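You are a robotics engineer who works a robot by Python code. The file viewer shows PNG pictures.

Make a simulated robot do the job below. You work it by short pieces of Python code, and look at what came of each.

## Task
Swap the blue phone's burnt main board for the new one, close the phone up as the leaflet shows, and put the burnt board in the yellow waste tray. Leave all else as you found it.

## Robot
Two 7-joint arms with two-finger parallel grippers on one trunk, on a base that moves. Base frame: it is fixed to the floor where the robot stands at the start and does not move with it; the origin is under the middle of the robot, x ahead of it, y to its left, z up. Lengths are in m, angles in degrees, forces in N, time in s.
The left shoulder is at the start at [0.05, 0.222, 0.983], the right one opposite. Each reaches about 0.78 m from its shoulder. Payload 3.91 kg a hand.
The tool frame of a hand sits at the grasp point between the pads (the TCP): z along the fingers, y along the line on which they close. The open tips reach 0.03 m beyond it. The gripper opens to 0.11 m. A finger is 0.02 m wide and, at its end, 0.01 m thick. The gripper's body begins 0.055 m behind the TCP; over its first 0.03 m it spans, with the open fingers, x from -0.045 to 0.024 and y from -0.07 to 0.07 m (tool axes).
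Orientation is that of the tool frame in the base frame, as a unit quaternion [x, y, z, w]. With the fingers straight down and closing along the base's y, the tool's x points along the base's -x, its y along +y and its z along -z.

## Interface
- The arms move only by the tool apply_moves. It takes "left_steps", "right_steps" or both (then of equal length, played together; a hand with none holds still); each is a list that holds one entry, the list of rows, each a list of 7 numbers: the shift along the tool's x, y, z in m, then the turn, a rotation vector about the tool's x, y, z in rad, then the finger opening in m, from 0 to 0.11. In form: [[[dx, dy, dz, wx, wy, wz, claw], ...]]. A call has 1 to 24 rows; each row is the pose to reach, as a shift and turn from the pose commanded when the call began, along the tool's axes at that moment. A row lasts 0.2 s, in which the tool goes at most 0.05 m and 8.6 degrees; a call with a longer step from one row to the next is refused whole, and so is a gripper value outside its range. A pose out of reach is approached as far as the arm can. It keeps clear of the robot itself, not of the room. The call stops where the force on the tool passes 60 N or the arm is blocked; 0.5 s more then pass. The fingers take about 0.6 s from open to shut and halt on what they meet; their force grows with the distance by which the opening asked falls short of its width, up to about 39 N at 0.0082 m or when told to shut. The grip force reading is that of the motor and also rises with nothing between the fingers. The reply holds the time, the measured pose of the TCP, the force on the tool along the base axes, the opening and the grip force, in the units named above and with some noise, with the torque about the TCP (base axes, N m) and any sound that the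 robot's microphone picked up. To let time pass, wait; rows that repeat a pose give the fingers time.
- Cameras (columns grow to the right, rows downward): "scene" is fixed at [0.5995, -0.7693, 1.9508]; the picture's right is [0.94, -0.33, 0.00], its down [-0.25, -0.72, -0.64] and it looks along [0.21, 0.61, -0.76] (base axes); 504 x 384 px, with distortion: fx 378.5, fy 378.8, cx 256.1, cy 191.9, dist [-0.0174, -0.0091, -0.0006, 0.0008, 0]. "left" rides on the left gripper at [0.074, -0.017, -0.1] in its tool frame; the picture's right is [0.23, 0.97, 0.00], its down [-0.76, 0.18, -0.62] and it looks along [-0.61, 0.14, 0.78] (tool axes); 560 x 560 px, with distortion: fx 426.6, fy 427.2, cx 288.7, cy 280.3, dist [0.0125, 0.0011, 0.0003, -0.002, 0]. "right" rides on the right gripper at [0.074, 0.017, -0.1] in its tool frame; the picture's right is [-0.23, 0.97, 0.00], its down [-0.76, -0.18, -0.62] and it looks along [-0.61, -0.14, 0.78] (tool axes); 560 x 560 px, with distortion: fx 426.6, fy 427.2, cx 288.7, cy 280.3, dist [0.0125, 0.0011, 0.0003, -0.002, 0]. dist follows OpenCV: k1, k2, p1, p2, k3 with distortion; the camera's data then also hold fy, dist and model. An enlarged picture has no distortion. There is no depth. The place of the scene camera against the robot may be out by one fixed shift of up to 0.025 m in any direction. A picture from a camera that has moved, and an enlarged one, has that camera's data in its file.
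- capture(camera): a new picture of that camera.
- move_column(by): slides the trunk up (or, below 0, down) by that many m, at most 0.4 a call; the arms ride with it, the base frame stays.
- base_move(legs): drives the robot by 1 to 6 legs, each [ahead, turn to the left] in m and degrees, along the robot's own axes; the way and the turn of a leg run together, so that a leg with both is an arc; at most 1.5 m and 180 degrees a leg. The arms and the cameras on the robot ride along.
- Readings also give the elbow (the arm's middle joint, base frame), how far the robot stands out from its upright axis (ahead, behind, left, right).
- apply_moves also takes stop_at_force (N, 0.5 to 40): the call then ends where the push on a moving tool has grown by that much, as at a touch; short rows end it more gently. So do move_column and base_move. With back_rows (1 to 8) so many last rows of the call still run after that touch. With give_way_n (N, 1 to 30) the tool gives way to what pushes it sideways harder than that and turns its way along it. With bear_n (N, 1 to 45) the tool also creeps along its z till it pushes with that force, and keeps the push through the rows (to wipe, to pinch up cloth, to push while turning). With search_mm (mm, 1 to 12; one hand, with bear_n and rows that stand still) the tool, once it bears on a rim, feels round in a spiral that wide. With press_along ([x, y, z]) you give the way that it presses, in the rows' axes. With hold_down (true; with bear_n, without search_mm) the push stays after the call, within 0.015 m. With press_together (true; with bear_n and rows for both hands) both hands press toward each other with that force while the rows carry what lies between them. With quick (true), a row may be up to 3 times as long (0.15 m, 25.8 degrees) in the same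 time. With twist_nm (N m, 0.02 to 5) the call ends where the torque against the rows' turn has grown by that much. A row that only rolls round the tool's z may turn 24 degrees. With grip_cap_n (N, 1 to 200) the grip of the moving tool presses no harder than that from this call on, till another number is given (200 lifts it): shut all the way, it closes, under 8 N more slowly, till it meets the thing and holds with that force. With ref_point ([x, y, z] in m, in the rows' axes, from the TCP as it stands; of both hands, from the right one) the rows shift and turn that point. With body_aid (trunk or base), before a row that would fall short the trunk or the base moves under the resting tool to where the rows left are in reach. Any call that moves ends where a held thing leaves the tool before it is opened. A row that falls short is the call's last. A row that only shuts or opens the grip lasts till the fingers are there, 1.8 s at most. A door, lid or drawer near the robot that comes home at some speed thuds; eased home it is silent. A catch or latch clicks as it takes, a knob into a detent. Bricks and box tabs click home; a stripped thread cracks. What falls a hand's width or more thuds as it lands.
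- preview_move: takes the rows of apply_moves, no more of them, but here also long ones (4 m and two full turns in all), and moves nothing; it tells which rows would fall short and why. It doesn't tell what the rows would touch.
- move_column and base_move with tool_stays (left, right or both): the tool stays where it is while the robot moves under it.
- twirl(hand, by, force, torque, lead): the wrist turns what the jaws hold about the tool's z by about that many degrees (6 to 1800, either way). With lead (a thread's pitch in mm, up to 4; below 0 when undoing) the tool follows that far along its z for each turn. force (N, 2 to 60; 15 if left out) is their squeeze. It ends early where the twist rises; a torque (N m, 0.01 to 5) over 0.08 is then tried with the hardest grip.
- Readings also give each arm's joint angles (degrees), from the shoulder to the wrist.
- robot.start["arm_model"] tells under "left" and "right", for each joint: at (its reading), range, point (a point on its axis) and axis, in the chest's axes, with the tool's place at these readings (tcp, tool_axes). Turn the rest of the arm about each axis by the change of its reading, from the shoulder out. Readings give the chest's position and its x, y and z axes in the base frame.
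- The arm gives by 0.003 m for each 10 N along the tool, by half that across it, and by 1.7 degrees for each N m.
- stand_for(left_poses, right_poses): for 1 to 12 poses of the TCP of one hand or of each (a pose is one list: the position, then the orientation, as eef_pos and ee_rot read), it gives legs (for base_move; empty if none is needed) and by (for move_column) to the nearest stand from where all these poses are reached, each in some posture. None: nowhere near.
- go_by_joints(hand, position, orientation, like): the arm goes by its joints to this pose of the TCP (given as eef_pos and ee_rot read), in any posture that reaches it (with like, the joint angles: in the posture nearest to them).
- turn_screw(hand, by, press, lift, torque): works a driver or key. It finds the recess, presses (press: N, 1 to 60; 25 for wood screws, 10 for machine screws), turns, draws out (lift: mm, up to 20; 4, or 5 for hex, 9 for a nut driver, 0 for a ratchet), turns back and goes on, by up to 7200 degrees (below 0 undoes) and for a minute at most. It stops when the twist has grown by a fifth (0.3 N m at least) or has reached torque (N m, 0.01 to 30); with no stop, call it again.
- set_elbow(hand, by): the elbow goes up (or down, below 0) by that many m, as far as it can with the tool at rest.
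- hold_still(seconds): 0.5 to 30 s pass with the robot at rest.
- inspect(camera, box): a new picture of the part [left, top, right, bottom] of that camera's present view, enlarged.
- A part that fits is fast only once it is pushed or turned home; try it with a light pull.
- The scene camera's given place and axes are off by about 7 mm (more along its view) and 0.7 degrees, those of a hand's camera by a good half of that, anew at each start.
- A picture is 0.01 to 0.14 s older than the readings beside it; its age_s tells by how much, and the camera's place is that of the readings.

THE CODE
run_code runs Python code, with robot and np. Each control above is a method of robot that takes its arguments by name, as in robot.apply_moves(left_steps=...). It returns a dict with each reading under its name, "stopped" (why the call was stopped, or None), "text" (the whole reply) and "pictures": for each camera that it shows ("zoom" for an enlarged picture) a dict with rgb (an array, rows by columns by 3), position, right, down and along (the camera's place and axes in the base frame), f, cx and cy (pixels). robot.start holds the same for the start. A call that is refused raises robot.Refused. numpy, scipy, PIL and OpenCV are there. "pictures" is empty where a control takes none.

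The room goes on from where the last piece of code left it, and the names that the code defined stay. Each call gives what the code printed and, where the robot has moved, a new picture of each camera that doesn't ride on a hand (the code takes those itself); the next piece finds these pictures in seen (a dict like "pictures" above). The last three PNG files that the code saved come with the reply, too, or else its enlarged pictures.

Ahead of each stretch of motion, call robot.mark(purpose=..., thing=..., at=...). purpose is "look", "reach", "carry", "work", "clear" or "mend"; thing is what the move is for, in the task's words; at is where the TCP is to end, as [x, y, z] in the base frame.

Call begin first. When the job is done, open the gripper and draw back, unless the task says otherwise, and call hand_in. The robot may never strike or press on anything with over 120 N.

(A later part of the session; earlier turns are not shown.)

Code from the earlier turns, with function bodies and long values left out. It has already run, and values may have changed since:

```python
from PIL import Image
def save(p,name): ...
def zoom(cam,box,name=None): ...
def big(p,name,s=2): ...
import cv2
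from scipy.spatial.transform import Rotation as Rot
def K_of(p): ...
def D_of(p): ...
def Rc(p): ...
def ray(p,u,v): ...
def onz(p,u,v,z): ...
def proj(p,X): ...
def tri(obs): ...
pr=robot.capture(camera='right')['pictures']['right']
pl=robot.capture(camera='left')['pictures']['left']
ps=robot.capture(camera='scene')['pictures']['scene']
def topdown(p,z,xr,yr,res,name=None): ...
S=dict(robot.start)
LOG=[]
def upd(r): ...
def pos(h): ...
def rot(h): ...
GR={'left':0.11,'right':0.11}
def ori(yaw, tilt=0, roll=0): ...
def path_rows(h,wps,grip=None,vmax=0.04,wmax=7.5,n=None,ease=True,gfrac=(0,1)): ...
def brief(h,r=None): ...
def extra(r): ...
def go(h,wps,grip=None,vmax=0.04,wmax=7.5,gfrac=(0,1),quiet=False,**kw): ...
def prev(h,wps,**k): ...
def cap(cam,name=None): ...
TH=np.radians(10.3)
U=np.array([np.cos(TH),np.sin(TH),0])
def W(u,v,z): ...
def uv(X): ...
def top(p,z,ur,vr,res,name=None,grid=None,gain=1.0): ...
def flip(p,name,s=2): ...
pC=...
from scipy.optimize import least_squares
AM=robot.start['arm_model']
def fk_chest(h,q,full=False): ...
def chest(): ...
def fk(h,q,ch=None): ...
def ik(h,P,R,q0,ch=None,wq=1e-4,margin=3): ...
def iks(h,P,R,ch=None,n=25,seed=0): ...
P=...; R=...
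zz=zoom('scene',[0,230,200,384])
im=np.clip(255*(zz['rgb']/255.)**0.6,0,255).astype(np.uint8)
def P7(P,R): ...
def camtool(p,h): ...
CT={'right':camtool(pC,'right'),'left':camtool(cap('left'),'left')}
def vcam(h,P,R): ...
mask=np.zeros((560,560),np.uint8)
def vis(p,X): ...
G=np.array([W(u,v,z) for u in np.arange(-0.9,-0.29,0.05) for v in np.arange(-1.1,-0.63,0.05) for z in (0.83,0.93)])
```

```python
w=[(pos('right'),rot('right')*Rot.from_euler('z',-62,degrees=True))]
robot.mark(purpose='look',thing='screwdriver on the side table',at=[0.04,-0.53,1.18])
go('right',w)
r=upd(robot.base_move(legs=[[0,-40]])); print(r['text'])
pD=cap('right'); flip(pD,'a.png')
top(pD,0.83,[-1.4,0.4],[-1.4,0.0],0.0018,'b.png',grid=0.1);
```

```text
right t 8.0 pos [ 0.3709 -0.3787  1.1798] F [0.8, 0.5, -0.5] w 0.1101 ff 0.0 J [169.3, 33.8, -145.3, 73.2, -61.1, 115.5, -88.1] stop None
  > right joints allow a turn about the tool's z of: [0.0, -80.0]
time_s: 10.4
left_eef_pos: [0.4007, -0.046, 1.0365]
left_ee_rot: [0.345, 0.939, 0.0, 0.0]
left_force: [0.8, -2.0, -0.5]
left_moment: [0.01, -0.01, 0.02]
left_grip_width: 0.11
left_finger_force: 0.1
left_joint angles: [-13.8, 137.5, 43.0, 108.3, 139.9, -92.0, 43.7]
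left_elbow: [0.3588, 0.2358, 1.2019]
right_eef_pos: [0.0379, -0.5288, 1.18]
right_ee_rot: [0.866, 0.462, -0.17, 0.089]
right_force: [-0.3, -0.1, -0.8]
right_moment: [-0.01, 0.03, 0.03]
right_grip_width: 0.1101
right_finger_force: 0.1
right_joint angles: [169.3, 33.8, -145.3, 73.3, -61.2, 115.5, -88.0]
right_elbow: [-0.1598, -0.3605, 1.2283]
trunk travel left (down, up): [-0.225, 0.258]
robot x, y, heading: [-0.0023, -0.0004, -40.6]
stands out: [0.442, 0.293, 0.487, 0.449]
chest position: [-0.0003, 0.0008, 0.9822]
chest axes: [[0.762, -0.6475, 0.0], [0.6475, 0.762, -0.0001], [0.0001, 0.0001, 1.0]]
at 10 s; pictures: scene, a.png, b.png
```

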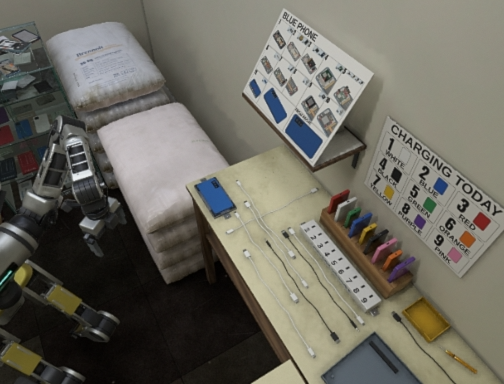

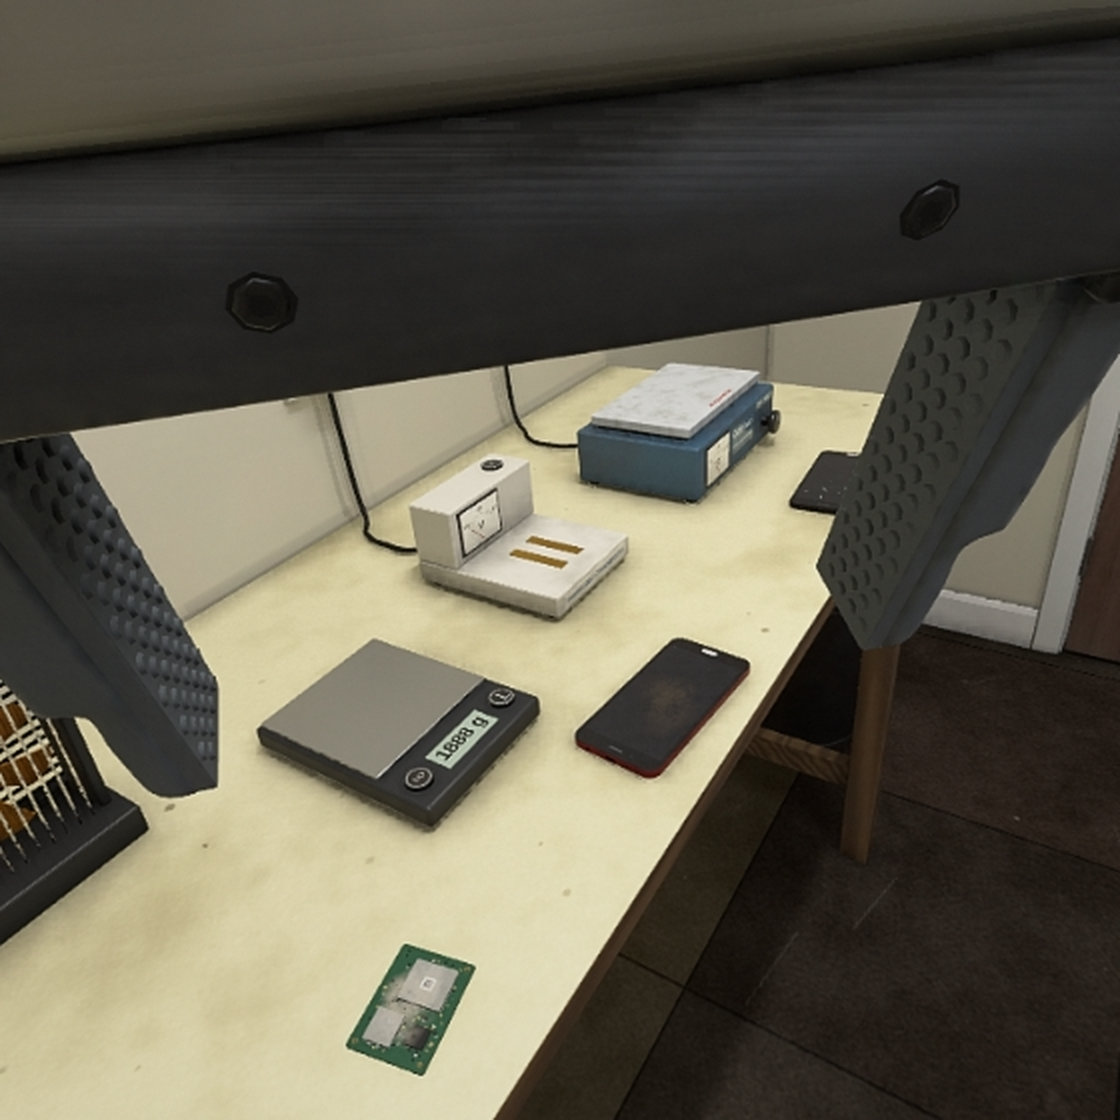

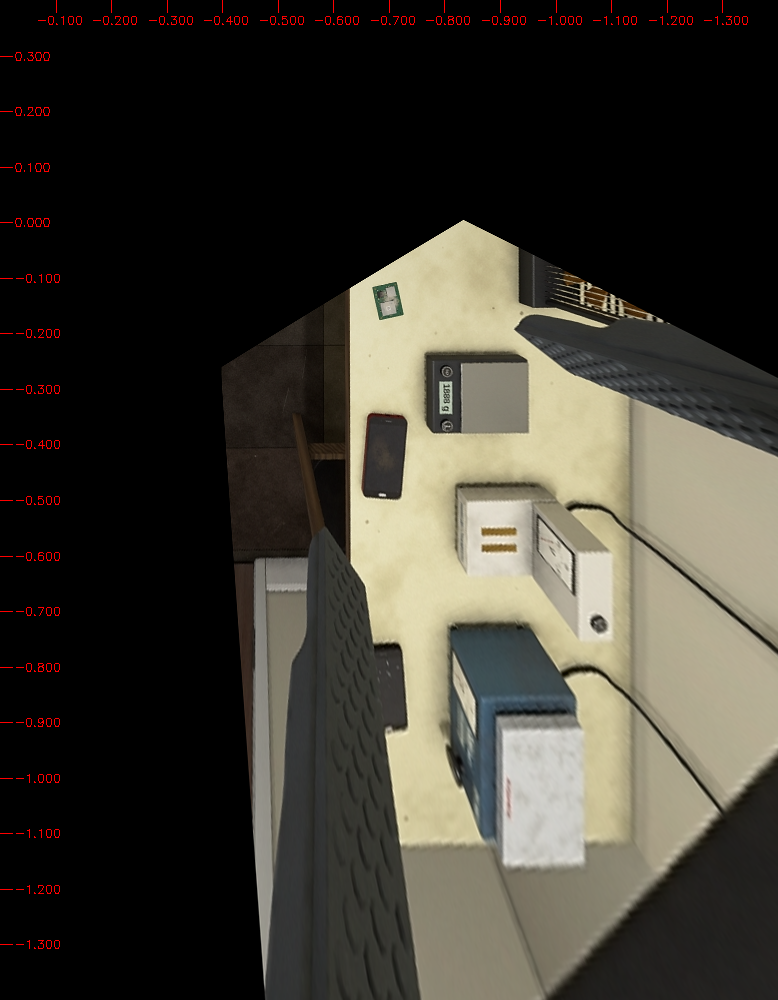

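```python
def onu(p,a,b,u0):
    o,d=ray(p,a,b); return o+d*(u0-o@U)/(d@U)
sb=onu(ps,364,148,1.155); print('shelf back',uv(sb))
print('shelf front',uv(onz(ps,313,167,sb[2])),uv(onz(ps,243,92,sb[2])))
print('rack top',uv(onu(ps,347,191,1.13)))
robot.mark(purpose='reach',thing='blue phone',at=[0.62,0.22,1.14])
r=upd(robot.move_column(by=0.1)); print(S['chest position'],S['stands out'])
r=upd(robot.base_move(legs=[[0.2025,0],[0.3143,72.9]])); print(r['text'])
pE=cap('right'); flip(pE,'a.png',1); pF=cap('left'); flip(pF,'b.png')
```

```text
shelf back [ 1.155  -0.2936  1.157 ]
shelf front [ 0.9737 -0.2825  1.157 ] [0.9712 0.1406 1.157 ]
rack top [ 1.13   -0.2966  0.9724]
[0.0004, 0.0003, 1.0818] [0.442, 0.293, 0.487, 0.449]
time_s: 17.2
left_eef_pos: [0.6054, 0.2187, 1.1356]
left_ee_rot: [-0.279, 0.96, 0.0, -0.001]
left_force: [-0.7, 0.2, -0.3]
left_moment: [0.0, 0.0, 0.04]
left_grip_width: 0.11
left_finger_force: 0.0
left_joint angles: [-13.7, 137.5, 42.9, 108.3, 140.0, -91.9, 43.6]
left_elbow: [0.3218, 0.2606, 1.3015]
right_eef_pos: [0.9588, -0.2728, 1.2786]
right_ee_rot: [0.423, 0.885, -0.084, 0.174]
right_force: [0.4, 0.4, 0.2]
right_moment: [0.01, 0.03, -0.01]
right_grip_width: 0.1101
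right_finger_force: 0.1
right_joint angles: [169.3, 33.8, -145.3, 73.3, -61.1, 115.5, -88.0]
right_elbow: [0.7401, -0.4094, 1.3282]
trunk travel left (down, up): [-0.324, 0.158]
robot x, y, heading: [0.4439, -0.1514, 32.1]
stands out: [0.442, 0.293, 0.487, 0.449]
chest position: [0.4424, -0.1513, 1.0812]
chest axes: [[0.8452, 0.5344, -0.0002], [-0.5344, 0.8452, 0.0], [0.0001, 0.0001, 1.0]]
cut short: leg 2
at 17 s; pictures: scene, a.png, b.png
```

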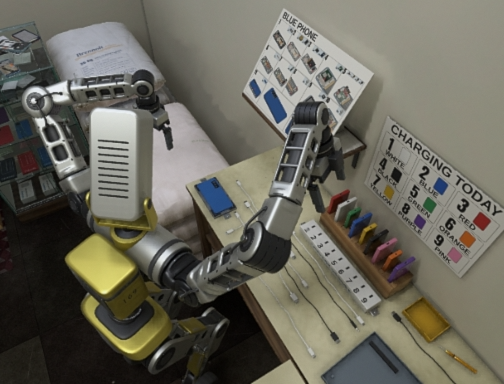

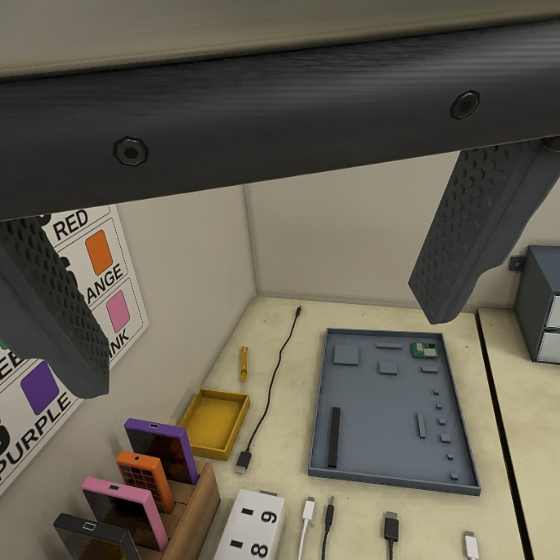

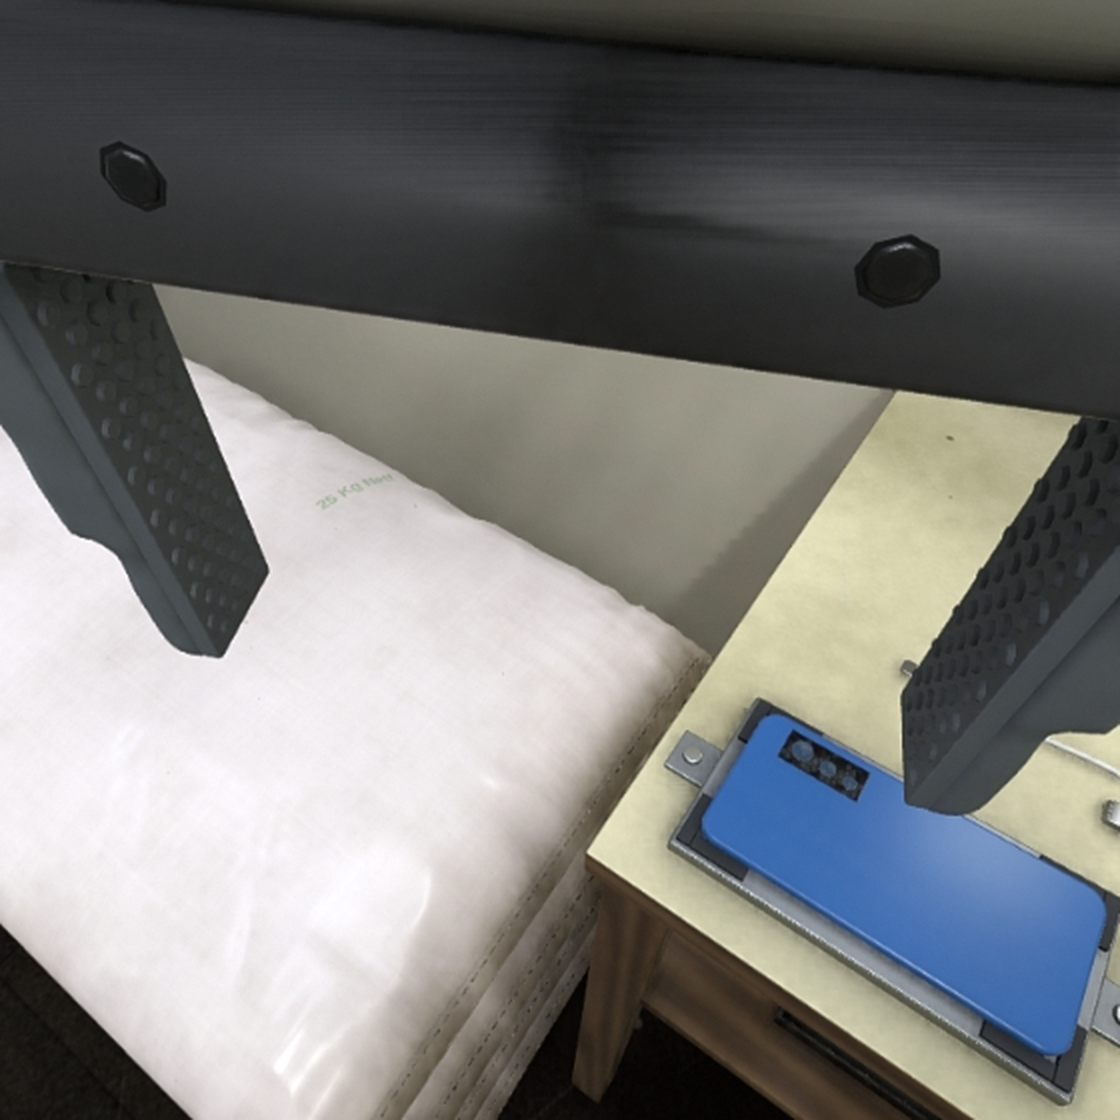

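```python
print(LOG[-1]['stopped'])
zF=zoom('left',[0,0,240,240]); flip(zF,'a.png')
zE=zoom('right',[70,50,270,250]); flip(zE,'b.png')
zE2=zoom('right',[270,90,400,220]); flip(zE2,'c.png')
```

```text
None
at 17 s; pictures: a.png, b.png, c.png
```

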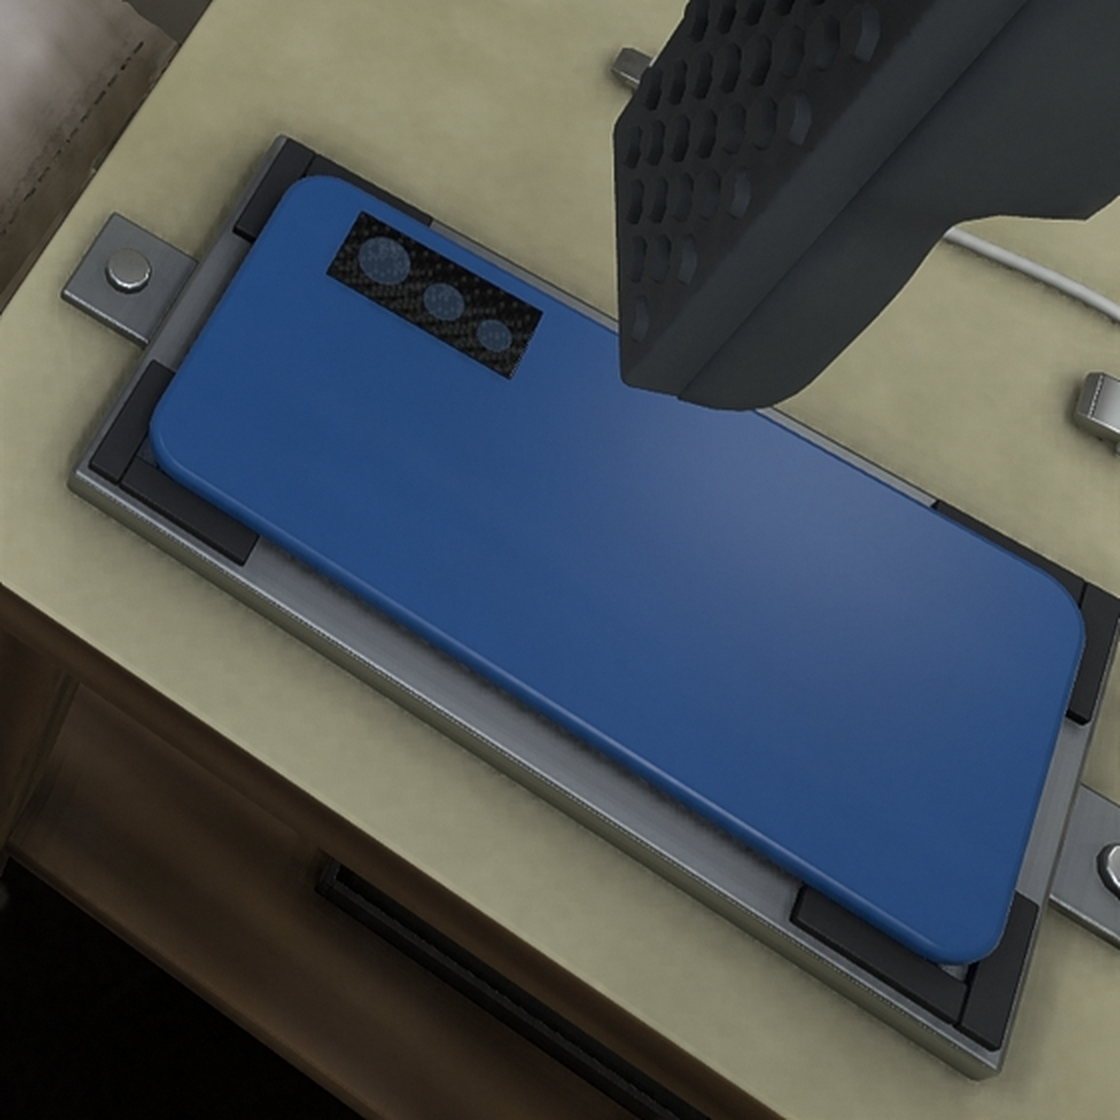

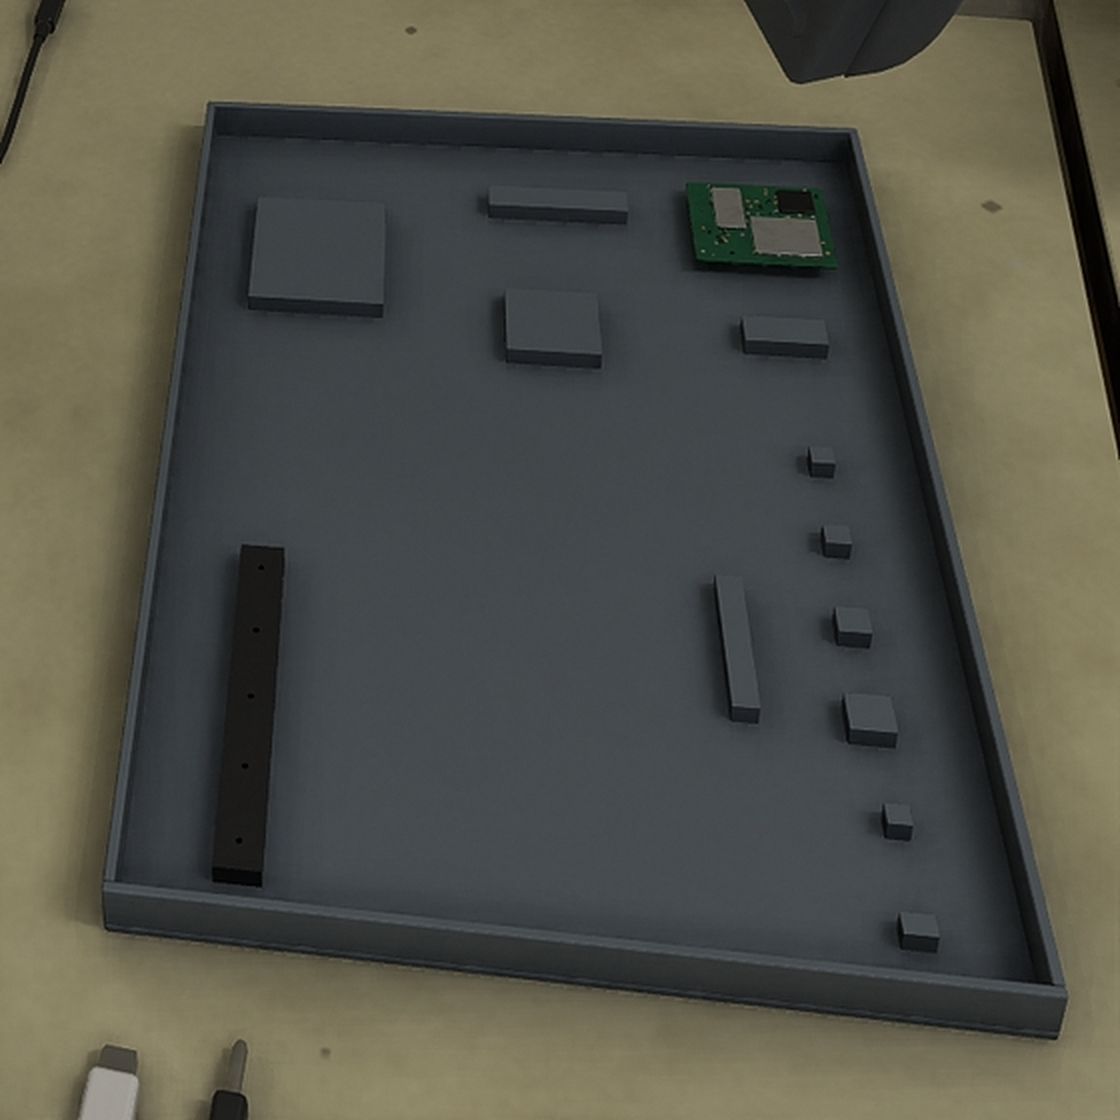

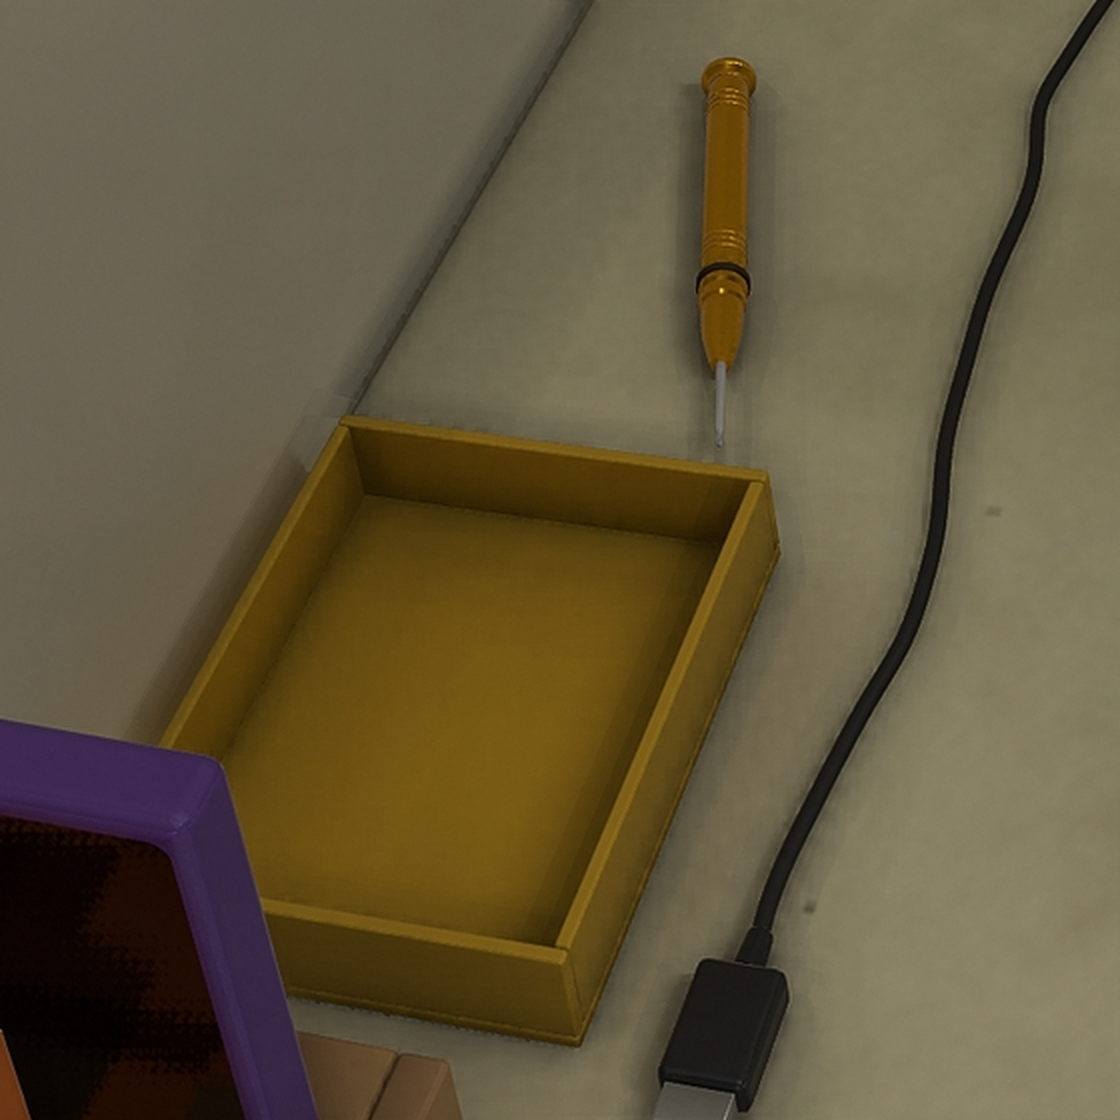

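```python
flip(zoom('left',[10,0,103,93]),'a.png')
flip(zoom('left',[140,100,233,193]),'b.png')
big(zoom('scene',[178,166,262,230]),'c.png')
```

```text
at 17 s; pictures: a.png, b.png, c.png
```

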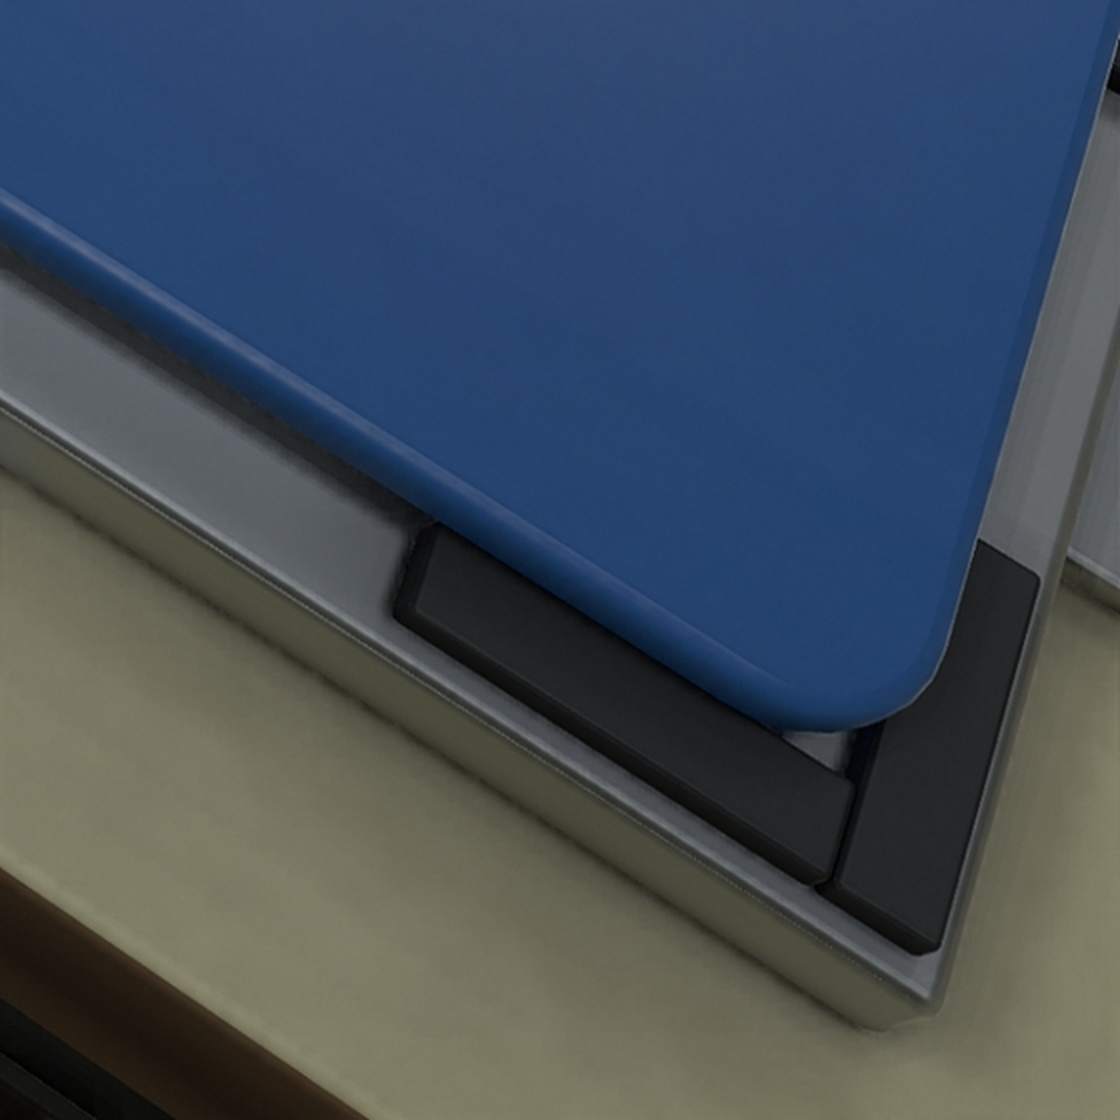

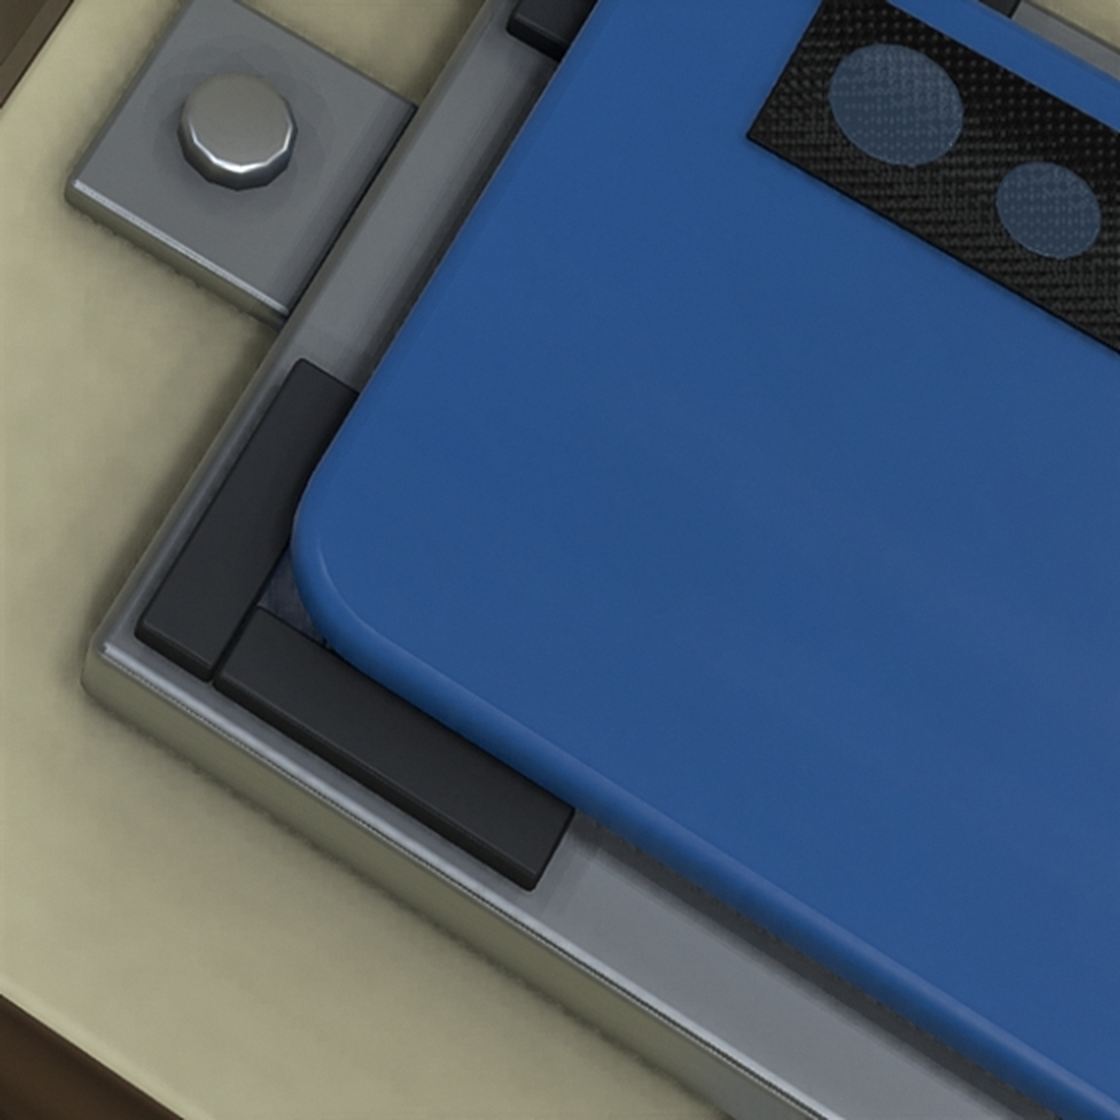

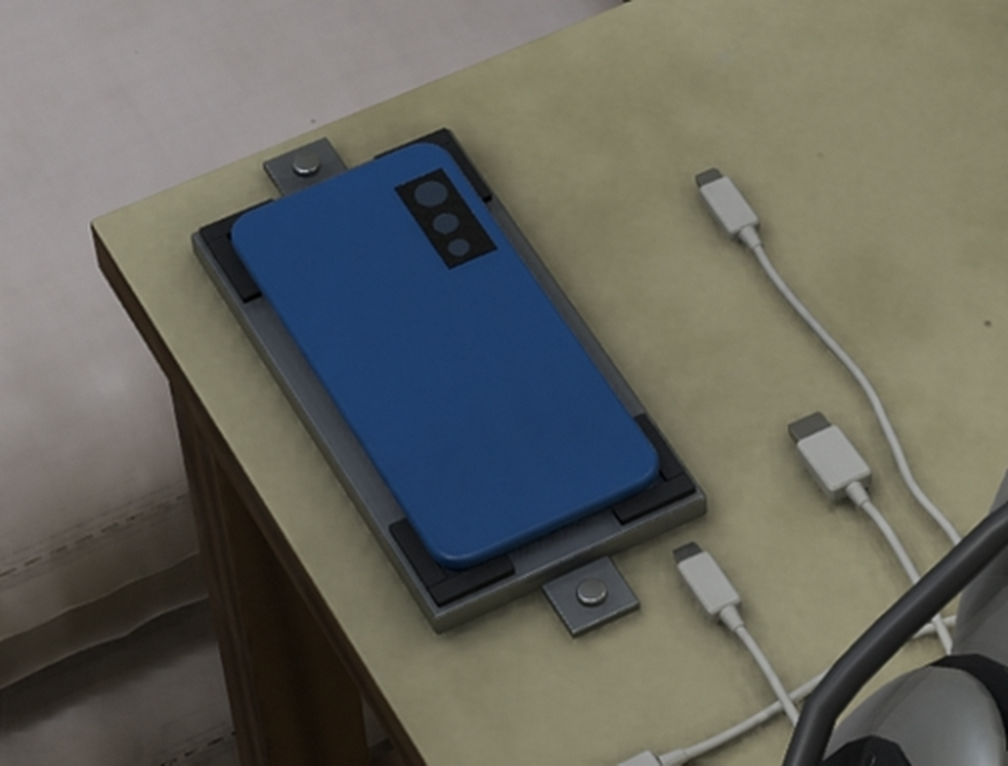

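```python
zS=zoom('scene',[178,166,262,230])
def fl(x,y,s=2): return 559-(x-(s-1)/2)/s, 559-(y-(s-1)/2)/s
def bg(x,y,s=2): return (x-(s-1)/2)/s,(y-(s-1)/2)/s
for n,a,b in [('boltL',(127,268),(305,161)),('camTL',(361,211),(442,167)),('camBL',(327,273),(394,187)),('camBR',(512,379),(450,269)),('camTR',(544,311),(497,249)),('blk',(91,465),(199,230)),('blk2',(998,1047),(439,604)),('blk3',(244,561),(245,301))]:
    X,e=tri([(zF,*fl(*a)),(zS,*bg(*b))]); print(n,uv(X),e)
def ro(yaw,tilt=0,roll=0): return ori(yaw+np.degrees(TH),tilt,roll)
print('sh',uv(fk('right',S['right_joint angles'])[2][1]),uv(fk('left',S['left_joint angles'])[2][1]))
for n,P,R in [('ph90',W(0.77,0.06,0.875),ro(90)),('ph0',W(0.77,0.06,0.875),ro(0)),('ph90hi',W(0.77,0.0,0.98),ro(90)),('tray',W(0.77,-0.8,0.87),ro(0)),('tray-90',W(0.77,-0.8,0.87),ro(-90)),('side',W(0.55,-0.75,0.86),ro(0))]:
    print(n)
    for m,q in iks('right',P,R,n=20)[:7]: print('  ',round(m),q.round(0),uv(fk('right',q)[2][3]))
```

```text
boltL [0.7697 0.1105 0.8405] [0.0036, 0.0036]
camTL [0.8035 0.075  0.8531] [0.0033, 0.0033]
camBL [0.7863 0.0747 0.8531] [0.0034, 0.0034]
camBR [0.7872 0.0347 0.8521] [0.0035, 0.0035]
camTR [0.8042 0.0349 0.8525] [0.0038, 0.0038]
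blk [0.726  0.0955 0.8451] [0.0037, 0.0037]
blk2 [ 0.7287 -0.078   0.8425] [0.0032, 0.0032]
blk3 [0.7274 0.0622 0.8429] [0.0038, 0.0038]
sh [ 0.5378 -0.4152  1.0812] [ 0.3713 -0.0032  1.0812]
ph90
   9 [ 80. -14. -78.  59.  75. -97.   3.] [ 0.7649 -0.2272  1.0364]
   9 [ 80. -14. -78.  59.  74. -97.   3.] [ 0.7643 -0.2269  1.0342]
   9 [ 80. -14. -78.  59.  73. -97.   3.] [ 0.7641 -0.2269  1.0337]
ph0
   10 [ 89. -13. -91.  59. -91.  88. -86.] [ 0.7702 -0.2285  1.0737]
   10 [ 90. -13. -94.  59. -88.  87. -86.] [ 0.7701 -0.2282  1.0807]
   10 [ 91. -13. -95.  59. -87.  86. -86.] [ 0.77   -0.228   1.0835]
   10 [  82.  -13.  -82.   59. -102.   95.  -87.] [ 0.7671 -0.2279  1.0451]
   10 [ 82. -13. -81.  59.  77. -95.  93.] [ 0.7667 -0.2278  1.0433]
   10 [ 82. -13. -81.  59.  77. -95.  93.] [ 0.7665 -0.2277  1.0424]
   9 [  77.  -14.  -74.   59.   69. -100.   92.] [ 0.7608 -0.2256  1.0242]
ph90hi
   15 [  97.   -1.  -81.   77.   95. -100.   11.] [ 0.8021 -0.2823  1.1193]
   7 [ 138.  -16. -137.   77.  -19.   63.  163.] [ 0.6864 -0.2525  1.2821]
   7 [  89.   -3.  -71.   77.   84. -108.   10.] [ 0.7999 -0.2729  1.0808]
   5 [ 140.  -18. -141.   77.  -14.   62.  160.] [ 0.6733 -0.246   1.286 ]
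   4 [  87.   -4.  -68.   77.   81. -111.   10.] [ 0.798  -0.2699  1.0715]
   3 [  93.   -2.  -77.   77.  -90.  104. -169.] [ 0.8022 -0.2789  1.1022]
   3 [  93.   -2.  -77.   77.  -90.  104. -169.] [ 0.8022 -0.2789  1.1021]
tray
   43 [ 108.   39.   98.   88. -105.  -72. -102.] [ 0.8068 -0.5268  1.1457]
   28 [ 138.   44.  103.   88. -136.  -51.  -88.] [ 0.7488 -0.5663  1.2281]
   23 [ 75. 124. -90.  88.  99. -77. -15.] [ 0.5028 -0.7088  1.1201]
   23 [ 91. 124. -94.  88.  90. -86. -14.] [ 0.4962 -0.7105  1.0784]
   21 [149.  45. 104.  88.  29.  46. 101.] [ 0.7184 -0.5857  1.2463]
   14 [ 72.  37.  90.  88. 105. 101.  78.] [ 0.8091 -0.518   1.0122]
   7 [ 72. 124. -90.  88. -79.  76. 165.] [ 0.5047 -0.7081  1.127 ]
tray-90
   47 [ 113.   40.   99.   88. -110.  -68.  -11.] [ 0.8006 -0.5314  1.1612]
   23 [  50.  124.  -84.   88.  -65.   64. -109.] [ 0.5288 -0.6964  1.1801]
   23 [  45.  124.  -83.   88.  -62.   61. -111.] [ 0.5352 -0.6931  1.1894]
   19 [   7.  128.  -77.   88.  -25.   45. -132.] [ 0.6135 -0.6492  1.2499]
   13 [ 149.   45.  104.   88. -151.  -46.   11.] [ 0.7183 -0.5857  1.2464]
   12 [ 158.   47.  104.   88.   16.   44. -160.] [ 0.693  -0.6015  1.2549]
   9 [ 155.   46.  104.   88.   21.   44. -163.] [ 0.7015 -0.5962  1.2526]
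side
   26 [132.  52.  79. 118.  77.  58.  34.] [ 0.7447 -0.596   1.1972]
   26 [125.  52.  82. 118.  80.  62.  33.] [ 0.755  -0.594   1.1803]
   26 [124.  52.  82. 118.  81.  64.  33.] [ 0.7576 -0.5935  1.1753]
   26 [109.  53.  88. 118.  86.  73.  32.] [ 0.774  -0.5891  1.1351]
   26 [ 95.  53.  94. 118.  91.  81.  31.] [ 0.7826 -0.585   1.0943]
   24 [ 120.   53.   84.  118.  -98.  -66. -148.] [ 0.763  -0.5922  1.1643]
   18 [ 152.   48.   72.  118. -114.  -45. -141.] [ 0.7008 -0.6022  1.2468]
at 17 s; pictures: 075_zoom.png
```

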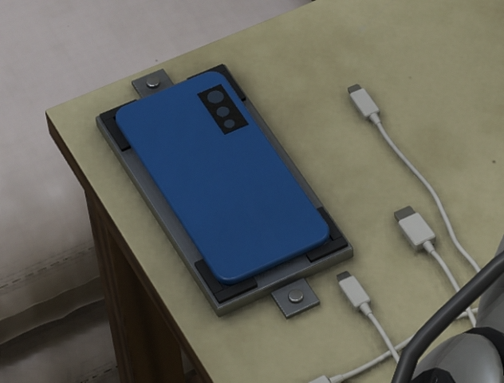

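```python
def rows2(wl,wr,gl=None,gr=None,**k):
    a=path_rows('left',wl,gl,**k); b=path_rows('right',wr,gr,**k); N=max(len(a),len(b))
    if len(a)<N: a=path_rows('left',wl,gl,n=N,**k)
    if len(b)<N: b=path_rows('right',wr,gr,n=N,**k)
    return a,b
def go2(wl,wr,gl=None,gr=None,**k):
    a,b=rows2(wl,wr,gl,gr,**k)
    r=upd(robot.apply_moves(left_steps=[a],right_steps=[b])); GR['left']=a[-1][6]; GR['right']=b[-1][6]
    brief('left'); brief('right'); extra(r); return r
def prev2(wl,wr,gl=None,gr=None,**k):
    a,b=rows2(wl,wr,gl,gr,**k); r=robot.preview_move(left_steps=[a],right_steps=[b]); print(len(a),r['text']); return r
print(uv(pos('right')),uv(pos('left')))
wl=[(W(0.63,0.23,0.96),ro(-62,20))]
wr=[(W(0.80,-0.25,1.12),ro(-80,5)),(W(0.766,0.0,0.96),ro(-90))]
prev2(wl,wr)
pv=vcam('left',*wl[0]); print(proj(pv,[W(0.766,0.05,0.85),W(0.766,-0.07,0.85),W(0.73,0.09,0.85),W(0.8,0.09,0.85)]),vis(pv,np.array([W(0.766,0.05,0.85)])))
pv=vcam('right',*wr[-1]); print(proj(pv,[W(0.73,-0.07,0.85),W(0.8,-0.07,0.85),W(0.73,0.09,0.85),W(0.8,0.09,0.85)]))
```

```text
[ 0.8946 -0.4398  1.2786] [0.6347 0.1069 1.1356]
15 every row is in reach
[[283.4689 305.509 ]
 [211.6913 341.941 ]
 [280.7941 271.839 ]
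 [343.5454 304.8084]] [ True]
[[ 257.5525  259.4343]
 [ 372.6625  237.2485]
 [ 141.4592  -77.2061]
 [ 324.2629 -135.514 ]]
at 17 s; pictures: scene
```

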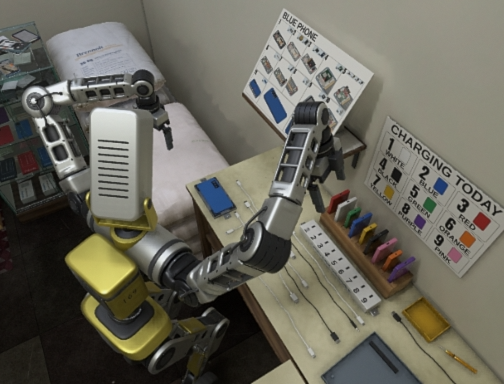

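```python
wr=[(W(0.80,-0.25,1.12),ro(-80,5)),(W(0.766,0.035,0.97),ro(-90))]
pv=prev2(wl,wr)
if 'every row' in pv['text']:
    robot.mark(purpose='reach',thing='back cover of the blue phone',at=list(W(0.766,0.007,0.875)))
    go2(wl,wr)
    print(S['chest position'],S['right_elbow'])
    p1r=cap('right'); flip(p1r,'a.png'); p1l=cap('left'); flip(p1l,'b.png')
    ST1=dict(S)
```

```text
15 every row is in reach
left t 20.6 pos [0.5789 0.3373 0.9607] F [-0.7, 0.9, 0.0] w 0.11 ff 0.1 J [-32.4, 101.5, 36.6, 109.0, 117.7, -79.8, -59.9] stop None
right t 20.6 pos [0.7474 0.1736 0.9691] F [1.0, 0.6, -0.7] w 0.1101 ff 0.0 J [121.7, -13.1, -119.2, 66.5, -45.2, 74.2, -3.1] stop None
  > left joints allow a turn about the tool's z of: [110.0, -260.0]
  > right joints allow a turn about the tool's z of: [90.0, -180.0]
[0.4426, -0.1514, 1.0816] [0.7682, -0.108, 1.2257]
at 21 s; pictures: scene, a.png, b.png
```

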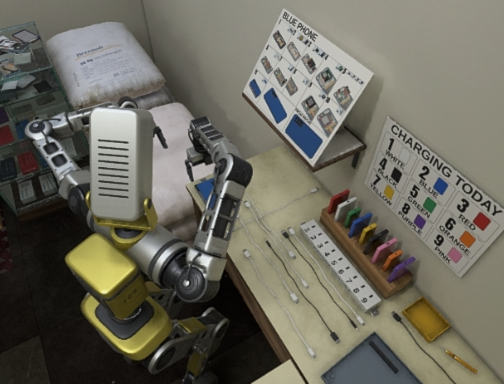

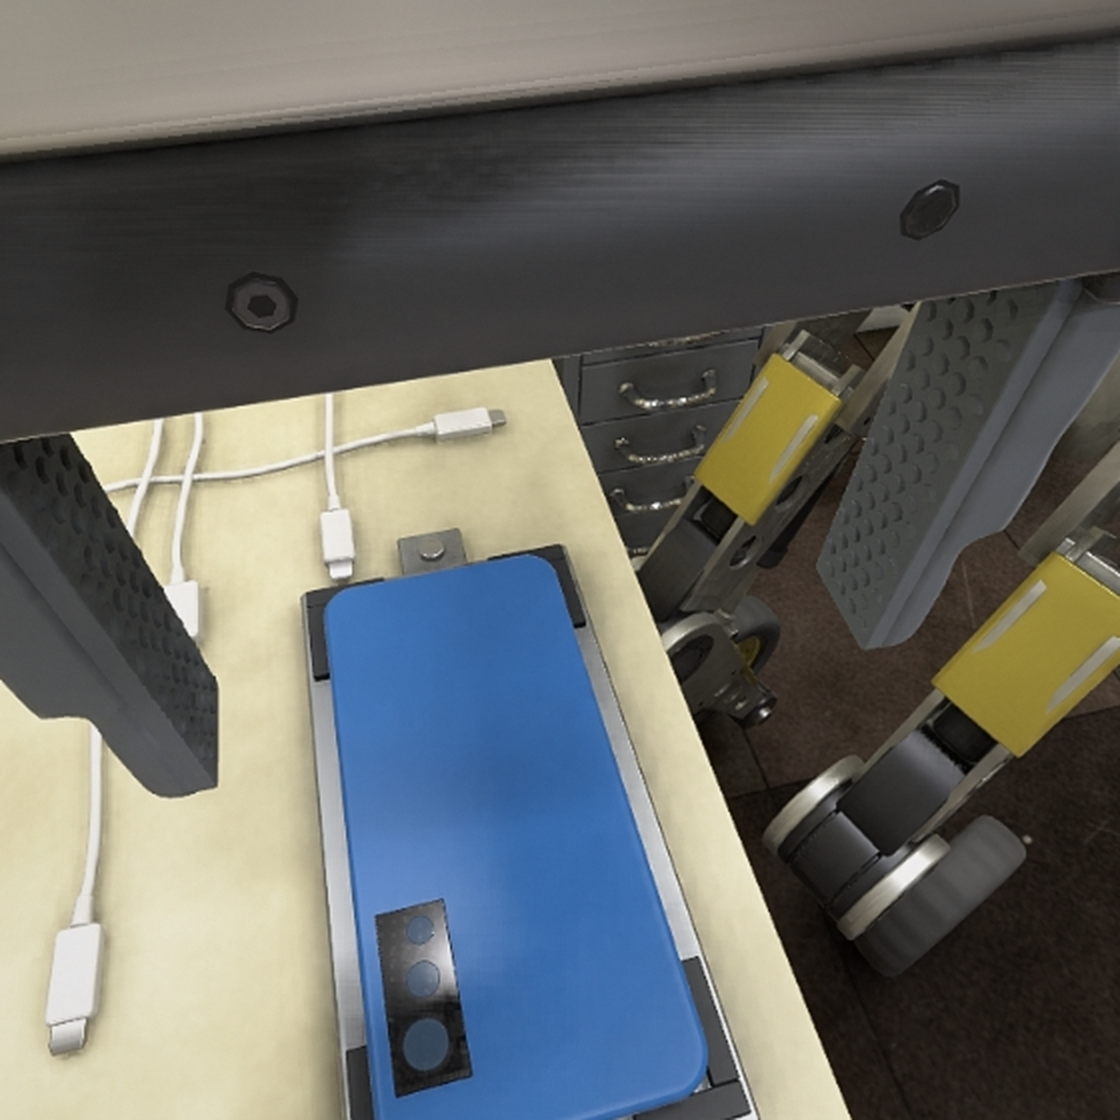

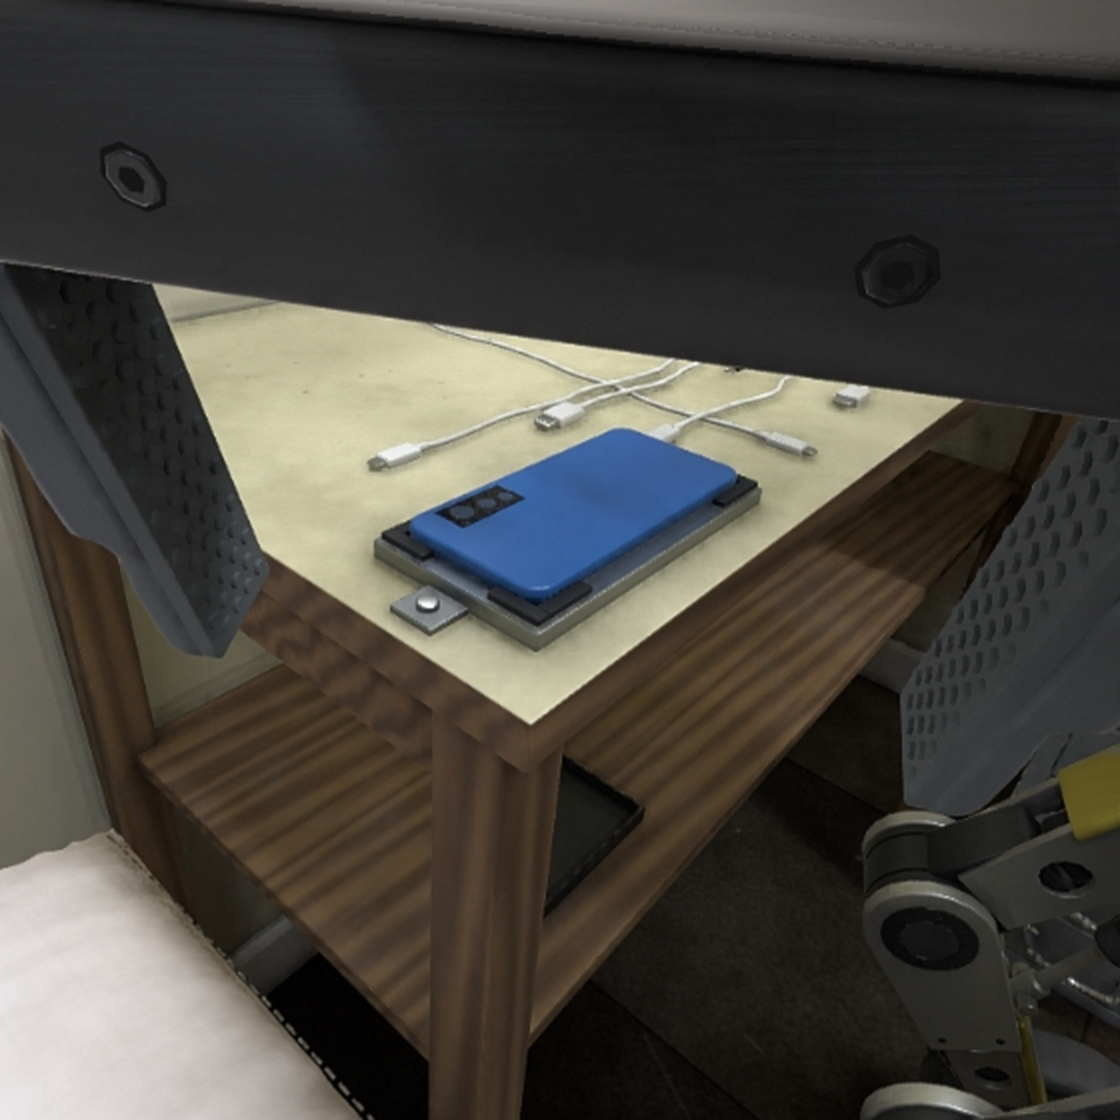

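```python
z1l=zoom('left',[170,190,380,400]); flip(z1l,'a.png')
z1l2=zoom('left',[250,225,343,318]); flip(z1l2,'b.png')
z1r=zoom('right',[150,0,450,300]); flip(z1r,'c.png')
```

```text
at 21 s; pictures: a.png, b.png, c.png
```

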